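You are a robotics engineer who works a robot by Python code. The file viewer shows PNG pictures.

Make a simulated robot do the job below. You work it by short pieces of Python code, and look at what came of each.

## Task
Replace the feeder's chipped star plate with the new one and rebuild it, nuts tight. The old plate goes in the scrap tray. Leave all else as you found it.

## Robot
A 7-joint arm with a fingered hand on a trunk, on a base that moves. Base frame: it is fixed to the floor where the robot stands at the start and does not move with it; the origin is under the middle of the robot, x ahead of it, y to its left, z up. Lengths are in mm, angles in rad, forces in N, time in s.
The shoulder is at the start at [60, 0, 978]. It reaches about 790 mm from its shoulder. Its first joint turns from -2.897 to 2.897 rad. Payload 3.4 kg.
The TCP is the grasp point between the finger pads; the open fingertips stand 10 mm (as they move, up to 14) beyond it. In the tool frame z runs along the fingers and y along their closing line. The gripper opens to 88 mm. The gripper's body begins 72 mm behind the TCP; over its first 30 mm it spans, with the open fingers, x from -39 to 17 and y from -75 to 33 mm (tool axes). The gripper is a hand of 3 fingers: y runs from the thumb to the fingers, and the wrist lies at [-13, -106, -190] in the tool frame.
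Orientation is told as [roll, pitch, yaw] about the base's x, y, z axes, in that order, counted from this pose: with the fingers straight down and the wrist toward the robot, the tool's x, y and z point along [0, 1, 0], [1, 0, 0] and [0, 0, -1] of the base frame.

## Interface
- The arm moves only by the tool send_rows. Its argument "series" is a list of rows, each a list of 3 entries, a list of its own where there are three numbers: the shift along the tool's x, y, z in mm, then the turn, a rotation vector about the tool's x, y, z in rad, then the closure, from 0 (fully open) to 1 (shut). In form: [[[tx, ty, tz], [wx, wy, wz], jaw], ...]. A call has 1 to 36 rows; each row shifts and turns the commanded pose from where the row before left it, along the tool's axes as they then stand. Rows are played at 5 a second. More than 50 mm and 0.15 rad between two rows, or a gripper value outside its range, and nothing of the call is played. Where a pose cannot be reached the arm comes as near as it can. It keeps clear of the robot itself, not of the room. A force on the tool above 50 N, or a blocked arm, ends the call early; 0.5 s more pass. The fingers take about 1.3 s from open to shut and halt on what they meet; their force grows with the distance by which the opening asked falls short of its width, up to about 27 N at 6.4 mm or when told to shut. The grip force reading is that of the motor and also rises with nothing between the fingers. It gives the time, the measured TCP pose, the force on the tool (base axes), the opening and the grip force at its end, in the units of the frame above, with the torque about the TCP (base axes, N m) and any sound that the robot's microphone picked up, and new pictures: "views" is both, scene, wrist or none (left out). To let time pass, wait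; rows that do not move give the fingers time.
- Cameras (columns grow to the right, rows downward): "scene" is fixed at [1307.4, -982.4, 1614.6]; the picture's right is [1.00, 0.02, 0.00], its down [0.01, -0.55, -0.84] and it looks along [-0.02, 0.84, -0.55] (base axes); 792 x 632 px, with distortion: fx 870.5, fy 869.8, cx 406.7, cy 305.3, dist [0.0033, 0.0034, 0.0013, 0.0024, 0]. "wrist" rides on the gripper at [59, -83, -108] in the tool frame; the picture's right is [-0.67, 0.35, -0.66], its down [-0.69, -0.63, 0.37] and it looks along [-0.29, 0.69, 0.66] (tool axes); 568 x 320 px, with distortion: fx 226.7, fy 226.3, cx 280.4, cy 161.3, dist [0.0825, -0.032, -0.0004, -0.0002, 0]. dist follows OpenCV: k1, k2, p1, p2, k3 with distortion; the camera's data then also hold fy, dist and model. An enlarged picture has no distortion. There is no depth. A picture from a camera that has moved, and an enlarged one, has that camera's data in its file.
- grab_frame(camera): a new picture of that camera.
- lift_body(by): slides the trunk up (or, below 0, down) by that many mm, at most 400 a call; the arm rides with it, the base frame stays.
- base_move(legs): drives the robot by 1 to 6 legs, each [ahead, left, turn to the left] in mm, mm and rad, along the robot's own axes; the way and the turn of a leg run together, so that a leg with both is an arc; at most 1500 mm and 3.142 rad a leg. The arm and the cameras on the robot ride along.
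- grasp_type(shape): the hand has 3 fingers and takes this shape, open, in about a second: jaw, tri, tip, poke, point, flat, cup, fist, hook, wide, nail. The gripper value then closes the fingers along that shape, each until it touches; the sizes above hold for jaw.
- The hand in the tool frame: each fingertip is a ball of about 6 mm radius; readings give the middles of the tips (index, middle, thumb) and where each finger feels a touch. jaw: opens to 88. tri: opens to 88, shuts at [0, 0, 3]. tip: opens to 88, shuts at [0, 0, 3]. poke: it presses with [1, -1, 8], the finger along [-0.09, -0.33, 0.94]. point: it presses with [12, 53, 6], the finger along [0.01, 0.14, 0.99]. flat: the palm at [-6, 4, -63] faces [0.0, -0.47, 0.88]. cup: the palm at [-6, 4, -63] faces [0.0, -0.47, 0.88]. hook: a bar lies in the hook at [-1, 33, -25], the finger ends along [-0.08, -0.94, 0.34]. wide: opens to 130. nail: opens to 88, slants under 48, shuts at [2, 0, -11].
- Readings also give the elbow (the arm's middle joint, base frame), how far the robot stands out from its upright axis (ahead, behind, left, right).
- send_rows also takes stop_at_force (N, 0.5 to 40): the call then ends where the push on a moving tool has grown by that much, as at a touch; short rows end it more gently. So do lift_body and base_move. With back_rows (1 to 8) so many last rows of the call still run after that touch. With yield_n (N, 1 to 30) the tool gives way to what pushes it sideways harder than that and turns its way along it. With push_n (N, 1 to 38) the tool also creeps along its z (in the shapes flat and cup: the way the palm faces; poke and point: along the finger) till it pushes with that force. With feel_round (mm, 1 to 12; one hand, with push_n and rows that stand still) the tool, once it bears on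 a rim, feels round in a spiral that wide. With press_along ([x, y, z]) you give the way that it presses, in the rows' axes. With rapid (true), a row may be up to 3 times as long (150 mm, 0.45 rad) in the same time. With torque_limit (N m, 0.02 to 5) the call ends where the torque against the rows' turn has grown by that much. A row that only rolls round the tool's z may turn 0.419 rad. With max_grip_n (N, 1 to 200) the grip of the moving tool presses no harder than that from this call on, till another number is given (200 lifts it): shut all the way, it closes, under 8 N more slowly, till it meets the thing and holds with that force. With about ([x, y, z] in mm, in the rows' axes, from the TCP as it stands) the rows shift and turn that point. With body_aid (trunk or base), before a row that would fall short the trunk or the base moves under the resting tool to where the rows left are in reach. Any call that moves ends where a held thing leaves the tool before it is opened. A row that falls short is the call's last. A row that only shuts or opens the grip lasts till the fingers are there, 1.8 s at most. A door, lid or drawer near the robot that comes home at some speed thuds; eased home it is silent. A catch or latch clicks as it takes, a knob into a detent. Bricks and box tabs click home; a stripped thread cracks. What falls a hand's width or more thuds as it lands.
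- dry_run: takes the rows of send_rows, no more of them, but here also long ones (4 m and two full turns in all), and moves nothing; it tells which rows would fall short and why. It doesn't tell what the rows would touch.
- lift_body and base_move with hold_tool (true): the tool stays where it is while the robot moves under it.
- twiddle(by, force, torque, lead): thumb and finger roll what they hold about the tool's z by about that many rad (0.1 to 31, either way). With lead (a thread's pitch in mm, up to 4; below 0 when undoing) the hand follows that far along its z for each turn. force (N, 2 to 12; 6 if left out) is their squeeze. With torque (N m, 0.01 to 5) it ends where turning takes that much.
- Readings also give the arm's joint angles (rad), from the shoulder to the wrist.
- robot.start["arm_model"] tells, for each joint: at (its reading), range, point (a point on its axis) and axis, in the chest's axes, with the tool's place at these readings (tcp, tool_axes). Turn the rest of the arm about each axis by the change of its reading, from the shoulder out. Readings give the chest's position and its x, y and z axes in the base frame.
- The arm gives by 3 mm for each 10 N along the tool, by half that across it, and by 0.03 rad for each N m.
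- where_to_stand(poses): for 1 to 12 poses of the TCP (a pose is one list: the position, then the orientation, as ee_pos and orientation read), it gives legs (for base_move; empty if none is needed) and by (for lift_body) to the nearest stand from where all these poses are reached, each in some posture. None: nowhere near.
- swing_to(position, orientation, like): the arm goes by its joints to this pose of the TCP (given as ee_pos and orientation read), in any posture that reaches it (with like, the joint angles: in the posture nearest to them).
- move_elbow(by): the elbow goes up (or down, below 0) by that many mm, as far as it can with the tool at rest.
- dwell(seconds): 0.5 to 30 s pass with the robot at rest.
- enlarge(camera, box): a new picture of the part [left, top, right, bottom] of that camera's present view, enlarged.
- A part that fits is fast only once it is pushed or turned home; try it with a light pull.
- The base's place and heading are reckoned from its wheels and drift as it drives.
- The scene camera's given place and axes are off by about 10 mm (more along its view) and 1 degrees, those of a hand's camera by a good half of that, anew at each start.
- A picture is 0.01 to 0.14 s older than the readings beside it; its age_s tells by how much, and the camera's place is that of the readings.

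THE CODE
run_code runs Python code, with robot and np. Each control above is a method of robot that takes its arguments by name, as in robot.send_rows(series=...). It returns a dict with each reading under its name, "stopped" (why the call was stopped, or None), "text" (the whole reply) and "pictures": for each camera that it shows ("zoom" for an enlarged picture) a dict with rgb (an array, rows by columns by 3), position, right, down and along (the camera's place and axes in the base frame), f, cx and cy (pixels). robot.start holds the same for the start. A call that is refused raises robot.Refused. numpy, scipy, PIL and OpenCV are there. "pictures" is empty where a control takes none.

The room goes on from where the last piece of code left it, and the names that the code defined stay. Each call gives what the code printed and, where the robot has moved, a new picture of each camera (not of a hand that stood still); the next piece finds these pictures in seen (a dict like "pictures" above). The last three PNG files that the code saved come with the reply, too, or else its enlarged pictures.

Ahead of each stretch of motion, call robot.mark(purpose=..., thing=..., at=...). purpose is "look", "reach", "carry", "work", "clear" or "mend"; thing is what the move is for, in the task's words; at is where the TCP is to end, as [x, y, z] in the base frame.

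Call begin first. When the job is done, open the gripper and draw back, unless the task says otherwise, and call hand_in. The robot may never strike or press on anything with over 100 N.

Request:
begin()

```text
The code runs in /workdir/runs/start0.
time: 0.0
ee_pos: [302.2, -250.9, 1078.9]
orientation: [0.0, 0.0, 0.0]
ft_force: [0.2, 0.4, 0.9]
moment: [-0.01, -0.03, -0.03]
gripper_width: 87.6
gripper_force: 0.1
shape: jaw
fingertips: [[4.6, 48.7, 2.1], [-9.5, 50.2, 2.8], [0.2, -49.5, 1.1]]
joint angles: [0.775, -0.194, -0.271, 1.775, 0.527, 1.246, -1.141]
elbow: [37.7, 4.7, 1239.4]
trunk travel left (down, up): [-451.0, 139.0]
robot x, y, heading: [-2.1, 1.7, 0.0]
stands out: [366.0, 245.0, 238.0, 310.0]
chest position: [-1.4, -0.5, 978.5]
chest axes: [[1.0, 0.0, 0.0007], [0.0, 1.0, -0.0002], [-0.0007, 0.0002, 1.0]]
at 0 s; pictures: scene, wrist
```

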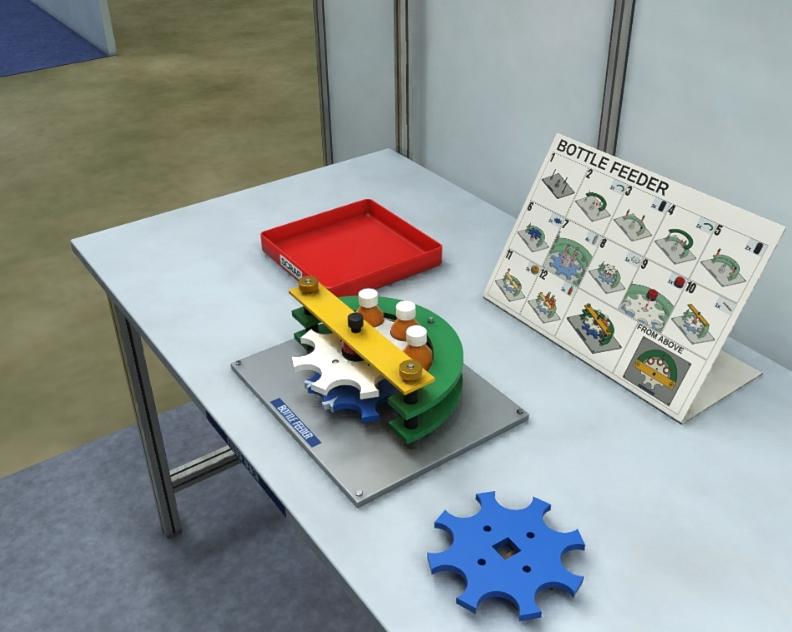

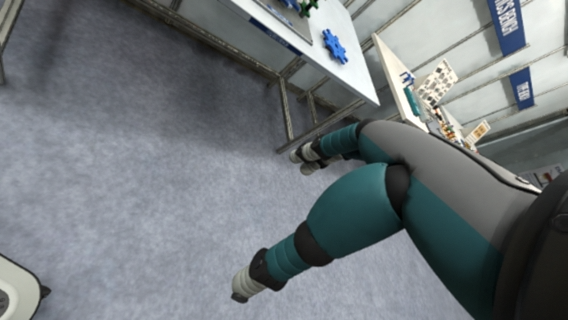

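```python
from PIL import Image
import cv2
print(robot.start.keys())
print(robot.start['arm_model'])
for k,v in robot.start['pictures'].items():
    print(k,{a:b for a,b in v.items() if a!='rgb'})
def zoom(cam,box,name):
    r=robot.enlarge(camera=cam,box=box)
    p=r['pictures']['zoom']
    Image.fromarray(p['rgb']).save(name)
    print(name,p['rgb'].shape,{a:b for a,b in p.items() if a!='rgb'})
    return p
z1=zoom('scene',[480,125,790,425],'z1.png')
z2=zoom('scene',[270,260,480,460],'z2.png')
z3=zoom('scene',[410,470,610,630],'z3.png')
```

```text
dict_keys(['stopped', 'text', 'time', 'ee_pos', 'orientation', 'ft_force', 'moment', 'gripper_width', 'gripper_force', 'shape', 'fingertips', 'joint angles', 'elbow', 'trunk travel left (down, up)', 'robot x, y, heading', 'stands out', 'chest position', 'chest axes', 'pictures', 'arm_model'])
{'at': [0.77458, -0.19356, -0.26965, 1.77552, 0.52779, 1.24529, -1.14145], 'range': [[-2.86234, 2.86234], [-1.46608, 2.05949], [-2.56563, 2.56563], [0.03491, 2.56563], [-2.86234, 2.86234], [-2.00713, 2.00713], [-3.00197, 3.00197]], 'point': [[60.6, -0.2, -153.2], [60.7, -0.2, 0.3], [50.0, 10.3, 77.0], [41.9, 5.5, 262.2], [91.2, -81.5, 294.5], [198.3, -263.5, 290.6], [240.4, -263.5, 234.7]], 'axis': [[-0.0007, 0.0002, -1.0], [0.6995, 0.7147, -0.0004], [-0.1367, 0.1343, 0.9815], [0.8611, 0.506, 0.0507], [0.5073, -0.8615, -0.0186], [0.7266, 0.4161, 0.5467], [0.6012, 0.0002, -0.7991]], 'slides': [False, False, False, False, False, False, False], 'tcp': [304.1, -250.8, 100.7], 'tool_axes': [[0.0, 1.0, 0.0002], [1.0, 0.0, -0.0008], [-0.0008, 0.0002, -1.0]]}
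scene {'position': array([1307.4, -982.4, 1614.6]), 'right': array([0.9998, 0.0197, 0.    ]), 'down': array([ 0.0107, -0.5451, -0.8383]), 'along': array([-0.0165,  0.8381, -0.5452]), 'f': 870.5, 'cx': 406.7, 'cy': 305.3, 'fy': 869.8, 'dist': array([0.0033, 0.0034, 0.0013, 0.0024, 0.    ]), 'model': 'radial', 'age_s': 0.074}
wrist {'position': array([ 221.5, -191.6, 1186.3]), 'right': array([ 0.3475, -0.6699,  0.6561]), 'down': array([-0.6291, -0.6854, -0.3667]), 'along': array([ 0.6953, -0.2853, -0.6596]), 'f': 226.7, 'cx': 280.4, 'cy': 161.3, 'fy': 226.3, 'dist': array([ 0.0825, -0.032 , -0.0004, -0.0002,  0.    ]), 'model': 'radial', 'age_s': 0.038}
z1.png (632, 792, 3) {'position': array([1307.4, -982.4, 1614.6]), 'right': array([0.9998, 0.0197, 0.    ]), 'down': array([ 0.0107, -0.5451, -0.8383]), 'along': array([-0.0165,  0.8381, -0.5452]), 'f': 1834.0, 'cx': -77.6, 'cy': 380.2, 'age_s': 0.074}
z2.png (632, 792, 3) {'position': array([1307.4, -982.4, 1614.6]), 'right': array([0.9998, 0.0197, 0.    ]), 'down': array([ 0.0107, -0.5451, -0.8383]), 'along': array([-0.0165,  0.8381, -0.5452]), 'f': 2749.4, 'cx': 496.4, 'cy': 143.4, 'age_s': 0.074}
z3.png (632, 792, 3) {'position': array([1307.4, -982.4, 1614.6]), 'right': array([0.9998, 0.0197, 0.    ]), 'down': array([ 0.0107, -0.5451, -0.8383]), 'along': array([-0.0165,  0.8381, -0.5452]), 'f': 3441.8, 'cx': -10.7, 'cy': -650.2, 'age_s': 0.074}
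at 0 s; pictures: z1.png, z2.png, z3.png
```

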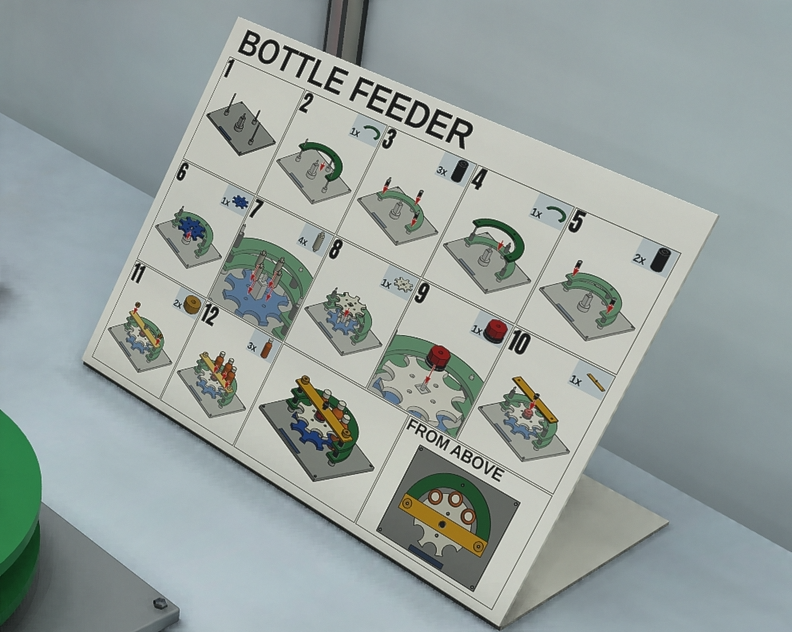

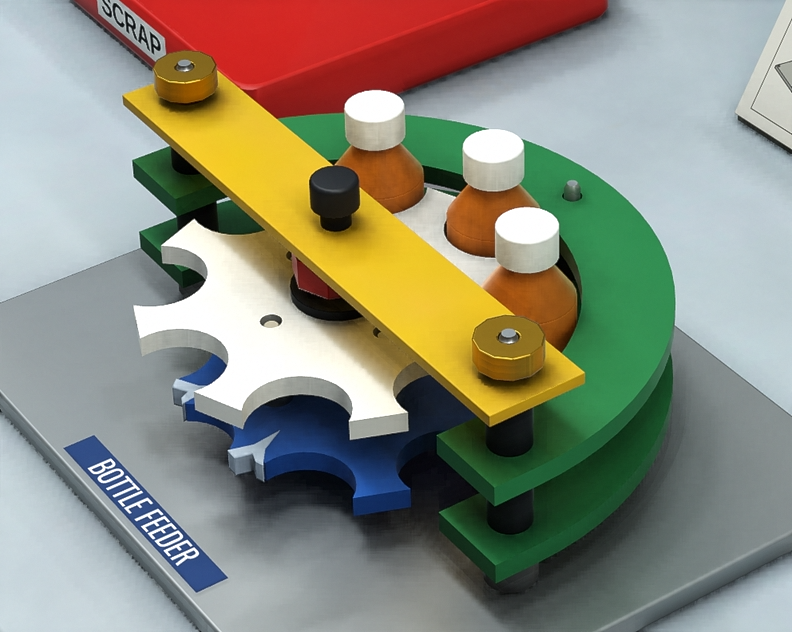

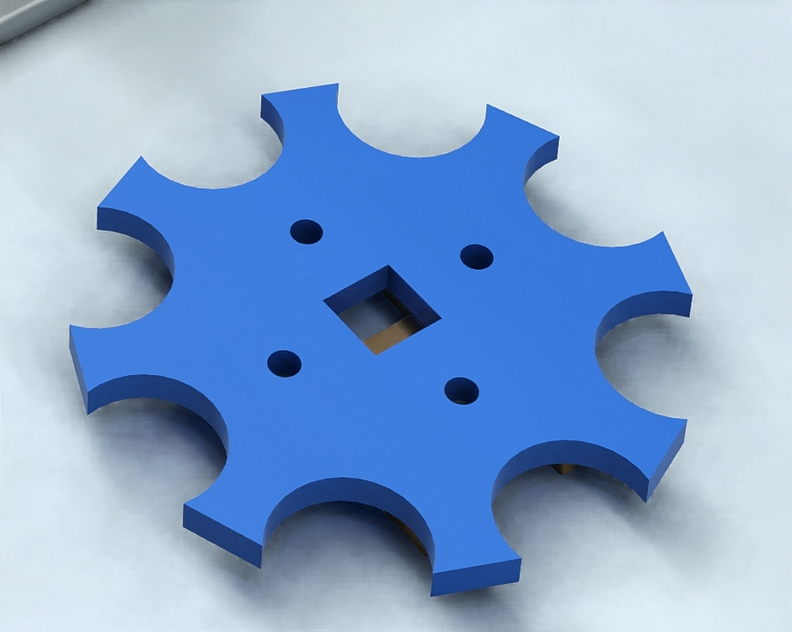

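```python
z1=zoom('scene',[510,145,642,250],'z1.png')
z2=zoom('scene',[490,215,622,320],'z2.png')
z3=zoom('scene',[600,255,732,360],'z3.png')
```

```text
z1.png (632, 792, 3) {'position': array([1307.4, -982.4, 1614.6]), 'right': array([0.9998, 0.0197, 0.    ]), 'down': array([ 0.0107, -0.5451, -0.8383]), 'along': array([-0.0165,  0.8381, -0.5452]), 'f': 5237.4, 'cx': -620.8, 'cy': 965.1, 'age_s': 0.074}
z2.png (632, 792, 3) {'position': array([1307.4, -982.4, 1614.6]), 'right': array([0.9998, 0.0197, 0.    ]), 'down': array([ 0.0107, -0.5451, -0.8383]), 'along': array([-0.0165,  0.8381, -0.5452]), 'f': 5234.1, 'cx': -500.4, 'cy': 543.4, 'age_s': 0.074}
z3.png (632, 792, 3) {'position': array([1307.4, -982.4, 1614.6]), 'right': array([0.9998, 0.0197, 0.    ]), 'down': array([ 0.0107, -0.5451, -0.8383]), 'along': array([-0.0165,  0.8381, -0.5452]), 'f': 5241.7, 'cx': -1161.6, 'cy': 303.5, 'age_s': 0.074}
at 0 s; pictures: z1.png, z2.png, z3.png
```

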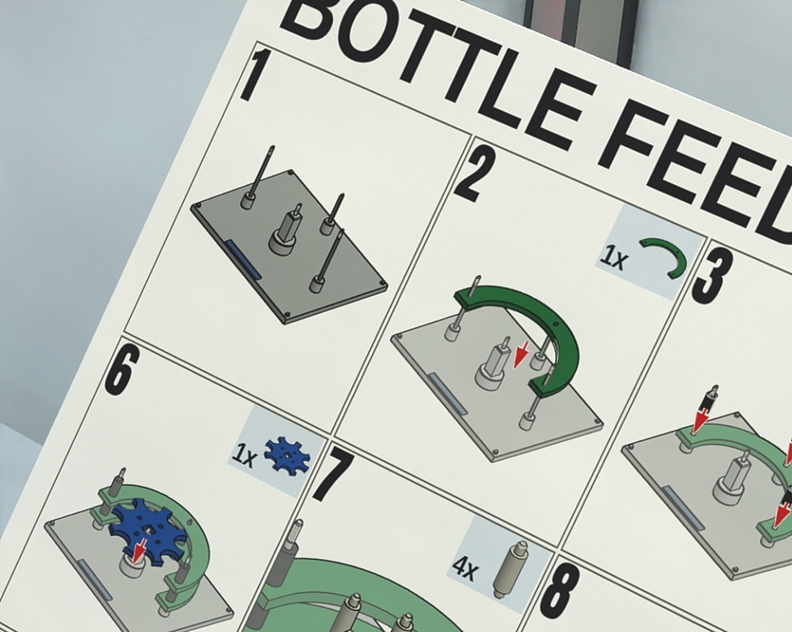

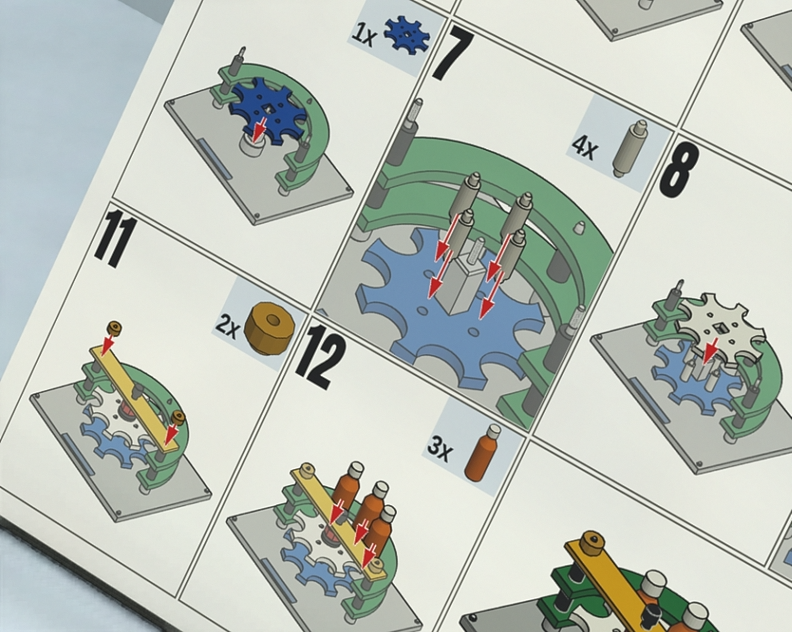

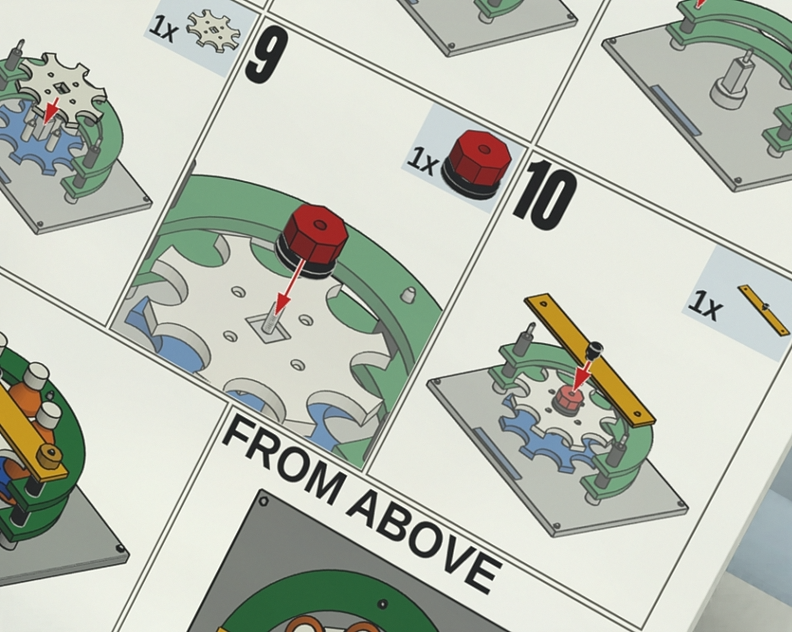

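```python
z1=zoom('scene',[630,190,762,295],'z1.png')
z2=zoom('scene',[560,305,702,415],'z2.png')
z3=zoom('scene',[280,310,412,430],'z3.png')
```

```text
z1.png (632, 792, 3) {'position': array([1307.4, -982.4, 1614.6]), 'right': array([0.9998, 0.0197, 0.    ]), 'down': array([ 0.0107, -0.5451, -0.8383]), 'along': array([-0.0165,  0.8381, -0.5452]), 'f': 5245.9, 'cx': -1342.6, 'cy': 694.9, 'age_s': 0.074}
z2.png (632, 792, 3) {'position': array([1307.4, -982.4, 1614.6]), 'right': array([0.9998, 0.0197, 0.    ]), 'down': array([ 0.0107, -0.5451, -0.8383]), 'along': array([-0.0165,  0.8381, -0.5452]), 'f': 4873.8, 'cx': -856.8, 'cy': 10.4, 'age_s': 0.074}
z3.png (632, 792, 3) {'position': array([1307.4, -982.4, 1614.6]), 'right': array([0.9998, 0.0197, 0.    ]), 'down': array([ 0.0107, -0.5451, -0.8383]), 'along': array([-0.0165,  0.8381, -0.5452]), 'f': 4581.1, 'cx': 715.6, 'cy': -24.6, 'age_s': 0.074}
at 0 s; pictures: z1.png, z2.png, z3.png
```

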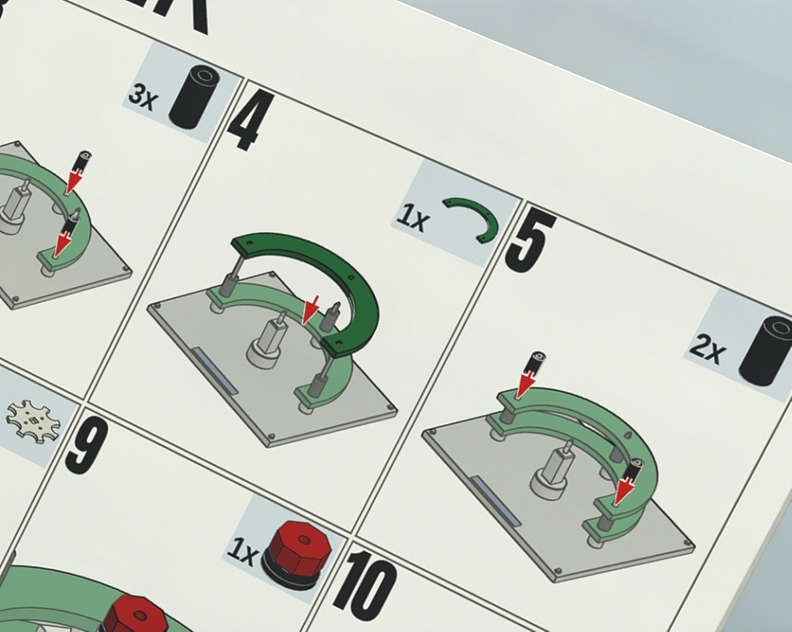

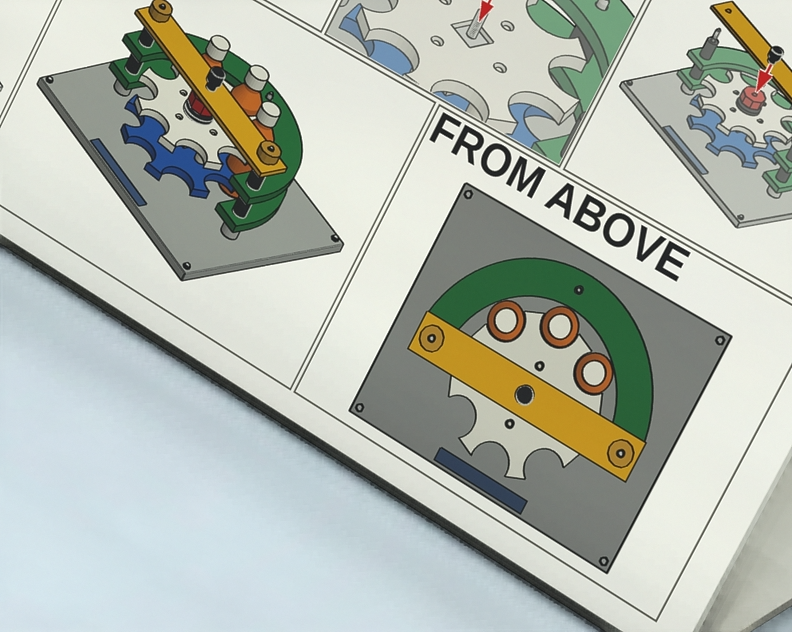

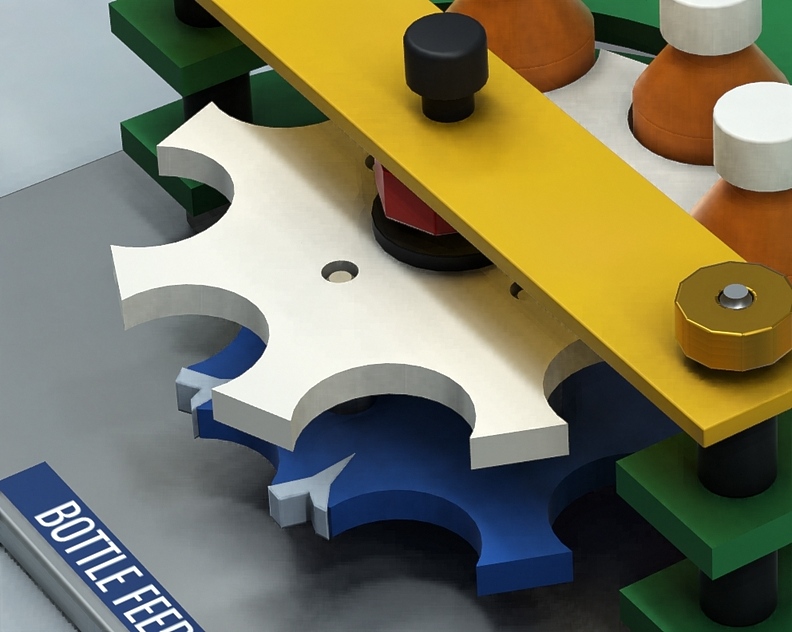

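```python
w1=zoom('wrist',[230,0,400,110],'z1.png')
S0=robot.start['pictures']['scene']; W0=robot.start['pictures']['wrist']
def ray(p,u,v):
    fy=p.get('fy',p['f'])
    if 'dist' in p and p['dist'] is not None:
        K=np.array([[p['f'],0,p['cx']],[0,fy,p['cy']],[0,0,1]])
        x,y=cv2.undistortPointsIter(np.array([[[u,v]]],float),K,np.array(p['dist'],float),None,None,(3,50,1e-10))[0,0]
    else:
        x,y=(u-p['cx'])/p['f'],(v-p['cy'])/fy
    d=x*np.array(p['right'])+y*np.array(p['down'])+np.array(p['along'])
    return np.array(p['position'],float),d/np.linalg.norm(d)
def atz(p,u,v,z):
    o,d=ray(p,u,v); return o+d*(z-o[2])/d[2]
def tri(rs):
    A=np.zeros((3,3));b=np.zeros(3)
    for o,d in rs:
        M=np.eye(3)-np.outer(d,d);A+=M;b+=M@o
    X=np.linalg.solve(A,b)
    return X,[np.linalg.norm(np.cross(X-o,d)) for o,d in rs]
def proj(p,X):
    X=np.atleast_2d(X)-np.array(p['position'])
    c=np.stack([X@np.array(p['right']),X@np.array(p['down']),X@np.array(p['along'])],1)
    x,y=c[:,0]/c[:,2],c[:,1]/c[:,2]
    if 'dist' in p and p['dist'] is not None:
        k1,k2,p1,p2,k3=p['dist'];r2=x*x+y*y;k=1+k1*r2+k2*r2*r2+k3*r2**3
        x,y=x*k+2*p1*x*y+p2*(r2+2*x*x),y*k+p1*(r2+2*y*y)+2*p2*x*y
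    return np.stack([p['f']*x+p['cx'],p.get('fy',p['f'])*y+p['cy']],1)
np.set_printoptions(precision=2,suppress=True,linewidth=160)
print(tri([ray(S0,506,548),ray(W0,334,46)]))
z2=zoom('scene',[60,130,460,450],'z2.png')
z3=zoom('scene',[220,330,540,520],'z3.png')
```

```text
z1.png (319, 568, 3) {'position': array([ 221.5, -191.6, 1186.3]), 'right': array([ 0.3475, -0.6699,  0.6561]), 'down': array([-0.6291, -0.6854, -0.3667]), 'along': array([ 0.6953, -0.2853, -0.6596]), 'f': 681.9, 'cx': 183.1, 'cy': 470.1, 'age_s': 0.038}
(array([1406.61, -296.81,  834.82]), [np.float64(3.078264979010788), np.float64(3.0782649790109238)])
z2.png (632, 792, 3) {'position': array([1307.4, -982.4, 1614.6]), 'right': array([1.  , 0.02, 0.  ]), 'down': array([ 0.01, -0.55, -0.84]), 'along': array([-0.02,  0.84, -0.55]), 'f': 1716.0, 'cx': 686.1, 'cy': 346.8, 'age_s': 0.074}
z3.png (632, 792, 3) {'position': array([1307.4, -982.4, 1614.6]), 'right': array([1.  , 0.02, 0.  ]), 'down': array([ 0.01, -0.55, -0.84]), 'along': array([-0.02,  0.84, -0.55]), 'f': 2153.7, 'cx': 462.5, 'cy': 19.8, 'age_s': 0.074}
at 0 s; pictures: z1.png, z2.png, z3.png
```

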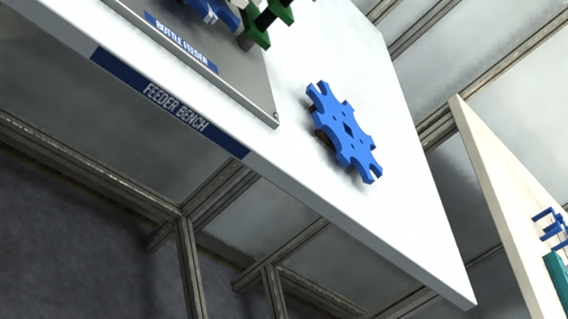

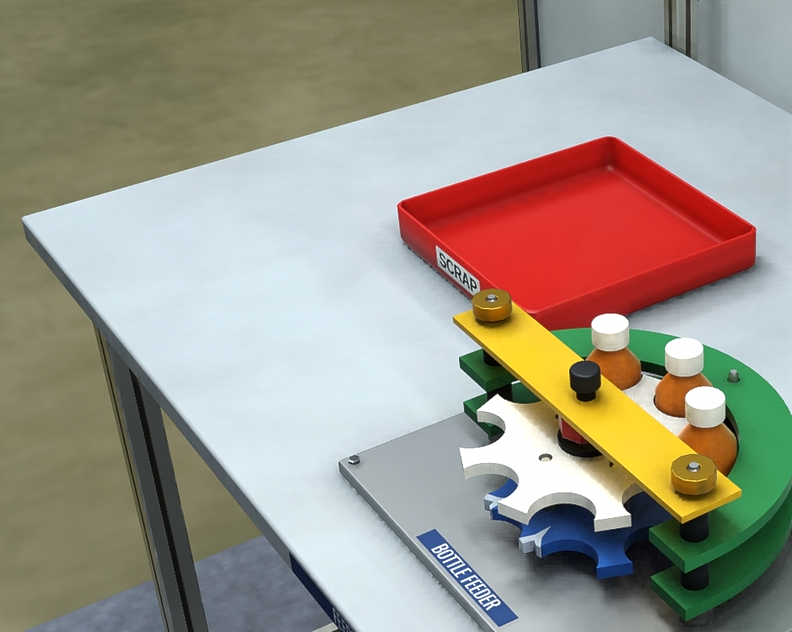

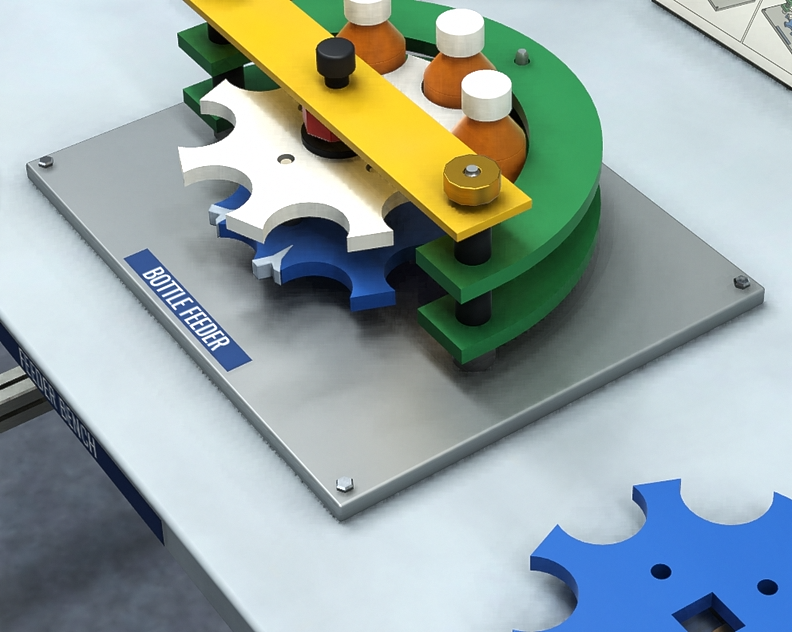

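```python
print('base corner',tri([ray(z3,341,508),ray(w1,277,124)]))
print('plate hole',tri([ray(S0,506,548),ray(w1,348,129)]))
print('sign corner',tri([ray(z3,162,516),ray(w1,250,150)]))
zt=810
for n,(p,u,v) in dict(tblFL=(z2,23,217),tblBL=(z2,652,37),tblF2=(S0,385,630),tblB2=(S0,790,370),
   trayFL=(z2,400,240),trayBR=(z2,755,265),sheetL=(S0,484,298),sheetR=(S0,684,422),sheetB=(S0,762,374)).items():
    print(n,atz(p,u,v,zt))
for n,(p,u,v) in dict(bFL=(z3,27,166),bFR=(z3,341,508),bBR=(z3,765,290)).items():
    print(n,atz(p,u,v,zt+8))
for n,(p,u,v) in dict(tFL=(z2,398,205),tBL=(z2,611,137),tBR=(z2,757,229),tFR=(z2,535,315)).items():
    print(n,atz(p,u,v,zt+30))
print(atz(w1,477,303,zt),atz(w1,380,35,zt))
```

```text
base corner (array([1231.17, -218.19,  823.9 ]), [np.float64(2.258100756196528), np.float64(2.258100756196484)])
plate hole (array([1405.87, -303.31,  843.94]), [np.float64(1.8629448129167472), np.float64(1.862944812916627)])
sign corner (array([1139.54, -214.81,  810.36]), [np.float64(4.151080007053114), np.float64(4.151080007053073)])
tblFL [633.29 473.39 810.  ]
tblBL [1229.16  929.97  810.  ]
tblF2 [1271.99 -387.09  810.  ]
tblB2 [1867.56   86.32  810.  ]
trayFL [1007.35  435.35  810.  ]
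trayBR [1344.24  394.93  810.  ]
sheetL [1415.25  280.1   810.  ]
sheetR [1677.58  -38.02  810.  ]
sheetB [1822.07   75.36  810.  ]
bFL [1019.06   72.2   818.  ]
bFR [1231.04 -209.42  818.  ]
bBR [1460.84  -36.24  818.  ]
tFL [1005.91  449.58  840.  ]
tBL [1199.68  599.11  840.  ]
tBR [1345.64  409.59  840.  ]
tFR [1154.23  255.5   840.  ]
[1531.83 -724.09  810.  ] [2128.82 -257.57  810.  ]
at 0 s; pictures: none, as the robot has not moved
```

```python
import pickle
np.set_printoptions(precision=3,suppress=True,linewidth=160)
def zq(cam,box):
    return robot.enlarge(camera=cam,box=box)['pictures']['zoom']
def save(p,name):
    Image.fromarray(p['rgb'] if isinstance(p,dict) else p).save(name)
NP=zq('scene',[420,484,596,624])
FA=zq('scene',[280,268,412,373])
FB=zq('scene',[345,280,477,385])
FC=zq('scene',[345,350,477,455])
FD=zq('scene',[280,320,412,425])
save(FA,'a.png');save(FB,'b.png');save(FC,'c.png')
```

```text
at 0 s; pictures: a.png, b.png, c.png
```

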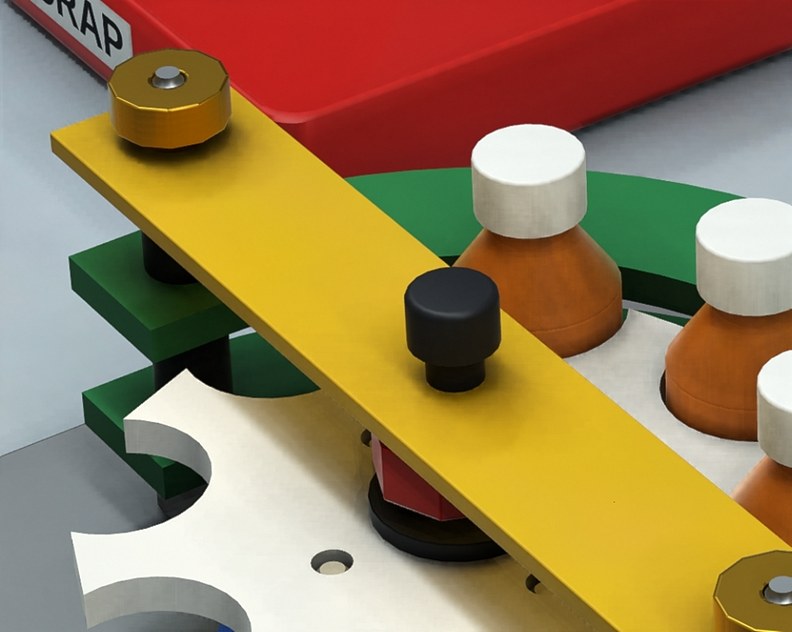

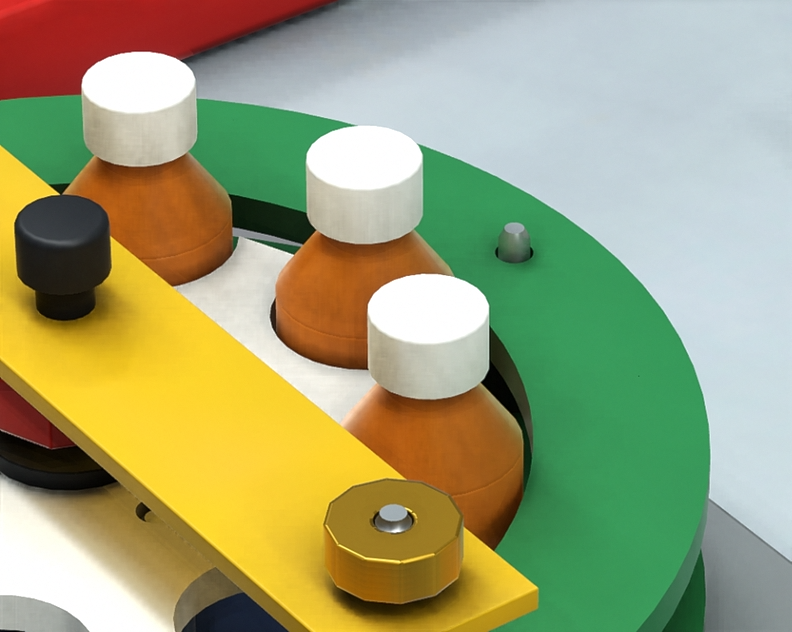

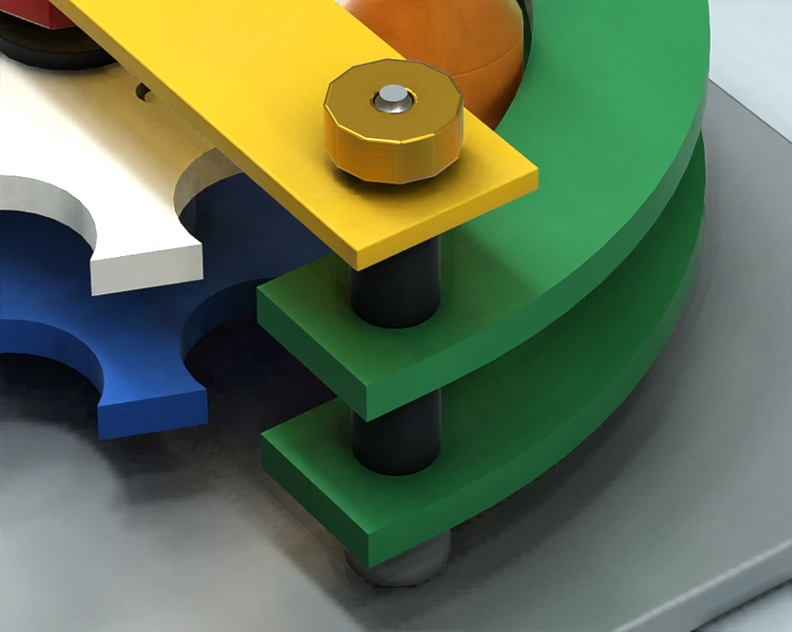

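```python
from scipy.optimize import least_squares
from scipy.spatial.transform import Rotation as Rot
Z3=z3
# feeder frame: a ahead (away from the front), b left, h up from base plate top
names=dict(rx=0,ry=0,yaw=0.64,cx=1235,cy=15,af=-140,ab=150,bw=176,
 brw=22,brl=150,hb=110,tb=6,ag=-18,gi=100,go=145,hg2=75,hg1=35,tg=10,bp=125,hp=130,hk=135,
 R=90,al=0.12,ph=0.0,hw=75,hbl=35,tp=10,rh=32,rb=75,hc=125,hrp=85,tz=0)
keys=[k for k in names if k!='tz']
def tooth(P,k,s,h):
    an=P['ph']+np.pi/8+k*np.pi/4+s*P['al']; return [P['R']*np.cos(an),P['R']*np.sin(an),h]
def obs(P):
    g=lambda k:P[k]
    L=[(Z3,27,166,[g('af'),g('bw'),0]),(Z3,341,508,[g('af'),-g('bw'),0]),(Z3,765,290,[g('ab'),-g('bw'),0]),
    (FA,51,135,[-g('brw'),g('brl'),g('hb')]),(FA,52,152,[-g('brw'),g('brl'),g('hb')-g('tb')]),
    (FC,357,252,[-g('brw'),-g('brl'),g('hb')]),(FC,357,270,[-g('brw'),-g('brl'),g('hb')-g('tb')]),
    (FC,538,171,[g('brw'),-g('brl'),g('hb')]),(FC,538,189,[g('brw'),-g('brl'),g('hb')-g('tb')]),
    (FA,168,73,[0,g('bp'),g('hp')]),(FB,393,513,[0,-g('bp'),g('hp')]),(FA,452,291,[0,0,g('hk')]),
    (FB,514,253,[g('bp'),0,g('hg2')]),(FB,514,228,[g('bp'),0,g('hrp')]),
    (FA,69,257,[g('ag'),g('go'),g('hg2')]),(FA,71,288,[g('ag'),g('go'),g('hg2')-g('tg')]),
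    (FA,83,394,[g('ag'),g('go'),g('hg1')]),(FA,85,424,[g('ag'),g('go'),g('hg1')-g('tg')]),
    (FC,367,387,[g('ag'),-g('go'),g('hg2')]),(FC,367,421,[g('ag'),-g('go'),g('hg2')-g('tg')]),
    (FC,368,535,[g('ag'),-g('go'),g('hg1')]),(FC,369,568,[g('ag'),-g('go'),g('hg1')-g('tg')]),
    (FA,153,329,[g('agi'),g('gi'),g('hg2')]),(FA,164,469,[g('agi'),g('gi'),g('hg1')]),
    (FC,257,287,[g('agi'),-g('gi'),g('hg2')]),(FC,261,434,[g('agi'),-g('gi'),g('hg1')]),
    (FA,187,368,tooth(P,2,-1,g('hw'))),(FA,124,420,tooth(P,2,1,g('hw'))),(FA,71,532,tooth(P,3,-1,g('hw'))),(FA,84,595,tooth(P,3,1,g('hw'))),
    (FC,90,261,tooth(P,5,-1,g('hw'))),(FC,202,244,tooth(P,5,1,g('hw'))),(FC,92,295,tooth(P,5,-1,g('hw')-g('tp'))),(FC,203,278,tooth(P,5,1,g('hw')-g('tp'))),
    (FC,98,406,tooth(P,5,-1,g('hbl'))),(FC,207,389,tooth(P,5,1,g('hbl'))),
    (FA,332,562,[-g('rh')*np.cos(g('ph')),-g('rh')*np.sin(g('ph')),g('hw')]),
    ]
    for k,(u,v) in zip((1,0,-1),((139,80),(364,157),(428,309))):
        an=g('ph')+k*np.pi/4
        L.append((FB,u,v,[g('rb')*np.cos(an),g('rb')*np.sin(an),g('hc')]))
    return L
names['agi']=-14; keys.append('agi')
def res(x):
    P=dict(zip(keys,x)); R=Rot.from_euler('xyz',[P['rx'],P['ry'],0]).as_matrix()@Rot.from_euler('z',P['yaw']).as_matrix()
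    return np.concatenate([proj(p,R@np.array(X)+[P['cx'],P['cy'],820])[0]-[u,v] for p,u,v,X in obs(P)])
sol=least_squares(res,[names[k] for k in keys]); P0=dict(zip(keys,sol.x))
print({k:round(v,3) for k,v in P0.items()}); print(res(sol.x).reshape(-1,2).round(1).tolist())
save(NP,'a.png');save(FD,'b.png')
```

```text
{'rx': np.float64(0.001), 'ry': np.float64(-0.009), 'yaw': np.float64(0.64), 'cx': np.float64(1219.321), 'cy': np.float64(0.557), 'af': np.float64(-117.356), 'ab': np.float64(168.195), 'bw': np.float64(177.09), 'brw': np.float64(23.514), 'brl': np.float64(148.004), 'hb': np.float64(112.296), 'tb': np.float64(4.845), 'ag': np.float64(-21.731), 'gi': np.float64(107.208), 'go': np.float64(148.268), 'hg2': np.float64(75.496), 'hg1': np.float64(33.676), 'tg': np.float64(9.463), 'bp': np.float64(128.439), 'hp': np.float64(131.375), 'hk': np.float64(136.546), 'R': np.float64(90.842), 'al': np.float64(0.137), 'ph': np.float64(-0.001), 'hw': np.float64(75.527), 'hbl': np.float64(34.167), 'tp': np.float64(9.577), 'rh': np.float64(35.65), 'rb': np.float64(84.04), 'hc': np.float64(120.852), 'hrp': np.float64(82.868), 'agi': np.float64(-21.455)}
[[0.6, -0.5], [-0.4, 0.6], [-0.1, -0.2], [-0.1, 0.0], [0.6, -0.3], [0.1, 0.7], [0.3, 1.0], [-0.1, -0.8], [-0.3, -0.7], [0.2, -0.2], [0.3, 0.2], [-0.2, 0.0], [-0.3, -0.0], [-0.1, -0.0], [-0.1, -0.3], [0.9, 0.0], [-0.8, -0.5], [0.2, -0.2], [-0.5, -0.5], [-0.1, -0.3], [0.3, 0.5], [-0.3, 0.4], [-1.0, 1.6], [0.2, 0.0], [0.6, -0.4], [0.5, -0.1], [-0.2, 0.5], [-0.4, -0.8], [0.2, -0.1], [0.0, 0.1], [0.2, -0.1], [-0.1, -0.1], [-0.1, -0.0], [0.1, 0.0], [-0.7, 0.1], [-0.2, -0.1], [0.2, 0.5], [-0.3, 1.4], [0.5, -0.2], [0.4, -1.1]]
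at 0 s; pictures: a.png, b.png
```

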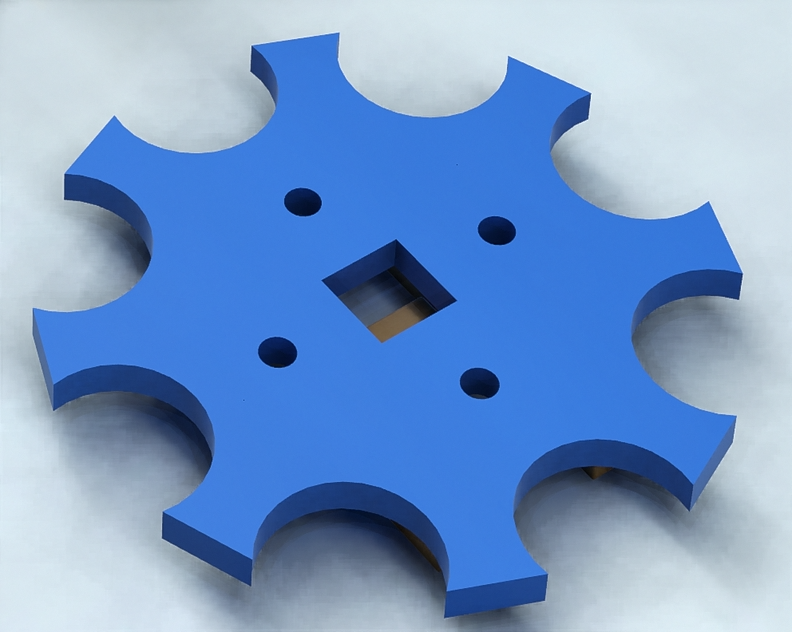

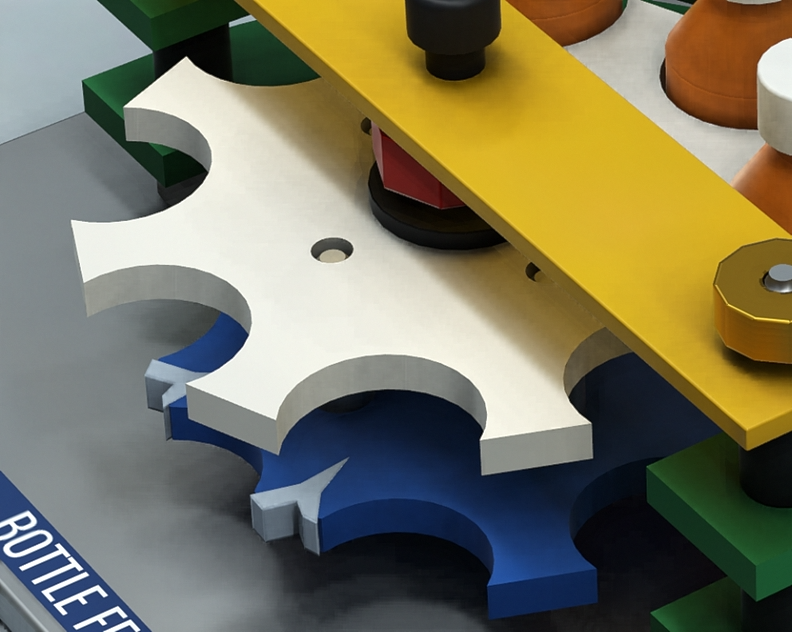

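```python
RF=Rot.from_euler('xyz',[P0['rx'],P0['ry'],0]).as_matrix()@Rot.from_euler('z',P0['yaw']).as_matrix()
OF=np.array([P0['cx'],P0['cy'],820.])
def fray(p,u,v):
    o,d=ray(p,u,v); return RF.T@(o-OF),RF.T@d
def fat(p,u,v,h):
    o,d=fray(p,u,v); return o+d*(h-o[2])/d[2]
def fproj(p,X): return proj(p,np.atleast_2d(X)@RF.T+OF)
cor=[(709,201),(742,273),(736,416),(693,483),(548,573),(446,591),(251,558),(162,512),(53,383),(33,308),(64,174),(114,115),(251,45),(339,32),(509,56),(591,93)]
def r2(x):
    c=x[:3];ph=x[3];al=x[4]
    L=[]
    for i,(u,v) in enumerate(cor):
        an=ph-np.pi/8-(i//2)*np.pi/4+(al if i%2==0 else -al)
        L.append(fproj(NP,c+[90.84*np.cos(an),90.84*np.sin(an),0])[0]-[u,v])
    return np.concatenate(L)
s=least_squares(r2,[-30,-350,20,0,0.137]);print(s.x,np.abs(r2(s.x)).max())
NPc=s.x[:3];NPph=s.x[3]
for u,v in [(397,239),(457,300),(382,343),(322,280),(497,230),(303,202),(278,352),(480,383),(258,352),(298,352),(430,117),(632,333),(343,482),(151,253),(597,439),(120,365),(195,153),(650,219)]:
    q=fat(NP,u,v,NPc[2])-NPc; print((u,v),q[:2],np.hypot(*q[:2]).round(2),np.degrees(np.arctan2(q[1],q[0])-NPph).round(1))
def width(p,u1,u2,v,X): 
    d=np.linalg.norm(fray(p,u1,v)[0]-X); return d*np.linalg.norm(fray(p,u1,v)[1]-fray(p,u2,v)[1])
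def hgt(p,u,v,a,b):
    o,d=fray(p,u,v); t=((a-o[0])*d[0]+(b-o[1])*d[1])/(d[0]**2+d[1]**2); return (o+t*d)
print('nut dia',width(FC,323,464,103,[0,-128,128]),'top',hgt(FC,393,101,0,-128.4))
print('post tip dia',width(FC,379,408,93,[0,-128,128]), 'post',width(FC,375,412,103,[0,-128,128]),'hole',width(FC,370,417,101,[0,-128,128]))
print('knob',width(FA,405,500,300,[0,0,130]),'stem',width(FA,426,485,375,[0,0,115]))
print('cap',width(FB,306,423,160,[84,0,120]),'bottle',width(FB,276,456,300,[84,0,80]))
print('washer r',np.linalg.norm(fat(FA,369,500,79)[:2]),np.linalg.norm(fat(FA,455,561,75.5)[:2]))
print('sleeve',width(FC,351,440,290,[0,-128,85]))
print('guide inner', [np.linalg.norm(fat(FB,u,v,75.5)[:2]).round(1) for u,v in [(232,195),(305,212),(533,440),(500,545)]])
print('nut front edge',hgt(FC,398,141,*(np.array([0,-128.4])+15*np.array([-0.53,-0.85]))),hgt(FC,400,185,*(np.array([0,-128.4])+15*np.array([-0.53,-0.85]))))
print('cam in feeder frame',fray(FC,0,0)[0])
for n,(p,u,v,h) in dict(tblFL=(z2,23,217,-10),tblBL=(z2,652,37,-10),tblF2=(S0,385,630,-10),sheetL=(S0,484,298,-10),sheetR=(S0,684,422,-10),
  tFL=(z2,398,205,20),tBL=(z2,611,137,20),tBR=(z2,757,229,20),tFR=(z2,535,315,20)).items(): print(n,fat(p,u,v,h))
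print(hgt(Z3,342,520,P0['af'],-P0['bw']))
```

```text
[ -25.769 -350.046   16.227   -0.038    0.136] 1.3006505603925689
(397, 239) [12.869 11.523] 17.27 44.0
(457, 300) [ 11.871 -12.645] 17.34 -44.6
(382, 343) [-12.573 -11.931] 17.33 -134.3
(322, 280) [-11.576  12.472] 17.02 135.0
(497, 230) [35.755 -1.378] 35.78 -0.0
(303, 202) [ 1.357 35.416] 35.44 90.0
(278, 352) [-35.477   1.193] 35.5 180.2
(480, 383) [ -1.182 -35.716] 35.74 -89.7
(258, 352) [-39.522   4.133] 39.74 176.2
(298, 352) [-31.431  -1.747] 31.48 -174.7
(430, 117) [47.97  38.401] 61.45 40.8
(632, 333) [ 40.278 -46.41 ] 61.45 -46.9
(343, 482) [-48.136 -38.611] 61.71 -139.1
(151, 253) [-41.332  45.15 ] 61.21 134.6
(597, 439) [ 10.366 -65.259] 66.08 -78.8
(120, 365) [-69.958  21.191] 73.1 165.3
(195, 153) [-10.748  65.29 ] 66.17 101.5
(650, 219) [ 70.305 -21.909] 73.64 -15.1
nut dia 29.715308506557363 top [  -0.033 -128.377  129.181]
post tip dia 6.1130042704896566 post 7.798291919284805 hole 9.906167420662088
knob 21.58548705951336 stem 13.498003539204843
cap 27.62634175532361 bottle 43.25070722076817
washer r 21.62482740840965 20.505021650901917
sleeve 19.147290850556203
guide inner [np.float64(107.1), np.float64(107.5), np.float64(107.2), np.float64(107.5)]
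nut front edge [  -7.947 -141.152  130.113] [  -7.665 -141.354  118.526]
cam in feeder frame [-510.375 -844.313  794.988]
tblFL [-185.568  738.558  -10.   ]
tblBL [561.491 737.01  -10.   ]
tblF2 [-189.462 -342.267  -10.   ]
sheetL [321.87  104.653 -10.   ]
sheetR [ 340.01  -307.409  -10.   ]
tFL [ 98.405 489.832  20.   ]
tBL [341.428 490.636  20.   ]
tBR [344.034 250.112  20.   ]
tFR [100.512 243.612  20.   ]
[-117.021 -177.287   -8.145]
at 0 s; pictures: none, as the robot has not moved
```

```python
import time
YAW=0.64
def f2b0(a,b,h): return OF+Rot.from_euler('z',YAW).apply([a,b,h])
poses=[list(f2b0(*p))+[0,0,YAW+dy] for p,dy in [((0,0,30),0),((0,128,125),0),((0,-128,125),0),((84,0,230),0),((222,367,5),0.5),((222,367,150),0.5),((-26,-350,10),0),((-26,-350,150),0),((-80,330,0),0),((200,-280,0),0)]]
try:
    r=robot.where_to_stand(poses=poses); print(r['text'])
except Exception as e: print(e)
AM=robot.start['arm_model']
def fk(q,full=False):
    T=np.eye(4);pts=[]
    for i in range(7):
        ax=np.array(AM['axis'][i]);ax=ax/np.linalg.norm(ax);p=np.array(AM['point'][i])
        pts.append(T[:3,:3]@p+T[:3,3])
        R=Rot.from_rotvec(ax*(q[i]-AM['at'][i])).as_matrix()
        M=np.eye(4);M[:3,:3]=R;M[:3,3]=p-R@p;T=T@M
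    E=np.eye(4);E[:3,:3]=np.array(AM['tool_axes']).T;E[:3,3]=AM['tcp']
    return (T@E,pts) if full else T@E
print(fk(AM['at'],True))
print(robot.start['text'])
```

```text
legs: [[975.0, -150.0, 0.0], [0.0, 0.0, 1.571]]
by: -100.0
(array([[   0.   ,    1.   ,   -0.001,  304.1  ],
       [   1.   ,    0.   ,    0.   , -250.8  ],
       [   0.   ,   -0.001,   -1.   ,  100.7  ],
       [   0.   ,    0.   ,    0.   ,    1.   ]]), [array([  60.6,   -0.2, -153.2]), array([60.7, -0.2,  0.3]), array([50. , 10.3, 77. ]), array([ 41.9,   5.5, 262.2]), array([ 91.2, -81.5, 294.5]), array([ 198.3, -263.5,  290.6]), array([ 240.4, -263.5,  234.7])])
time: 0.0
ee_pos: [302.2, -250.9, 1078.9]
orientation: [0.0, 0.0, 0.0]
ft_force: [0.2, 0.4, 0.9]
moment: [-0.01, -0.03, -0.03]
gripper_width: 87.6
gripper_force: 0.1
shape: jaw
fingertips: [[4.6, 48.7, 2.1], [-9.5, 50.2, 2.8], [0.2, -49.5, 1.1]]
joint angles: [0.775, -0.194, -0.271, 1.775, 0.527, 1.246, -1.141]
elbow: [37.7, 4.7, 1239.4]
trunk travel left (down, up): [-451.0, 139.0]
robot x, y, heading: [-2.1, 1.7, 0.0]
stands out: [366.0, 245.0, 238.0, 310.0]
chest position: [-1.4, -0.5, 978.5]
chest axes: [[1.0, 0.0, 0.0007], [0.0, 1.0, -0.0002], [-0.0007, 0.0002, 1.0]]
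at 0 s; pictures: scene, wrist
```

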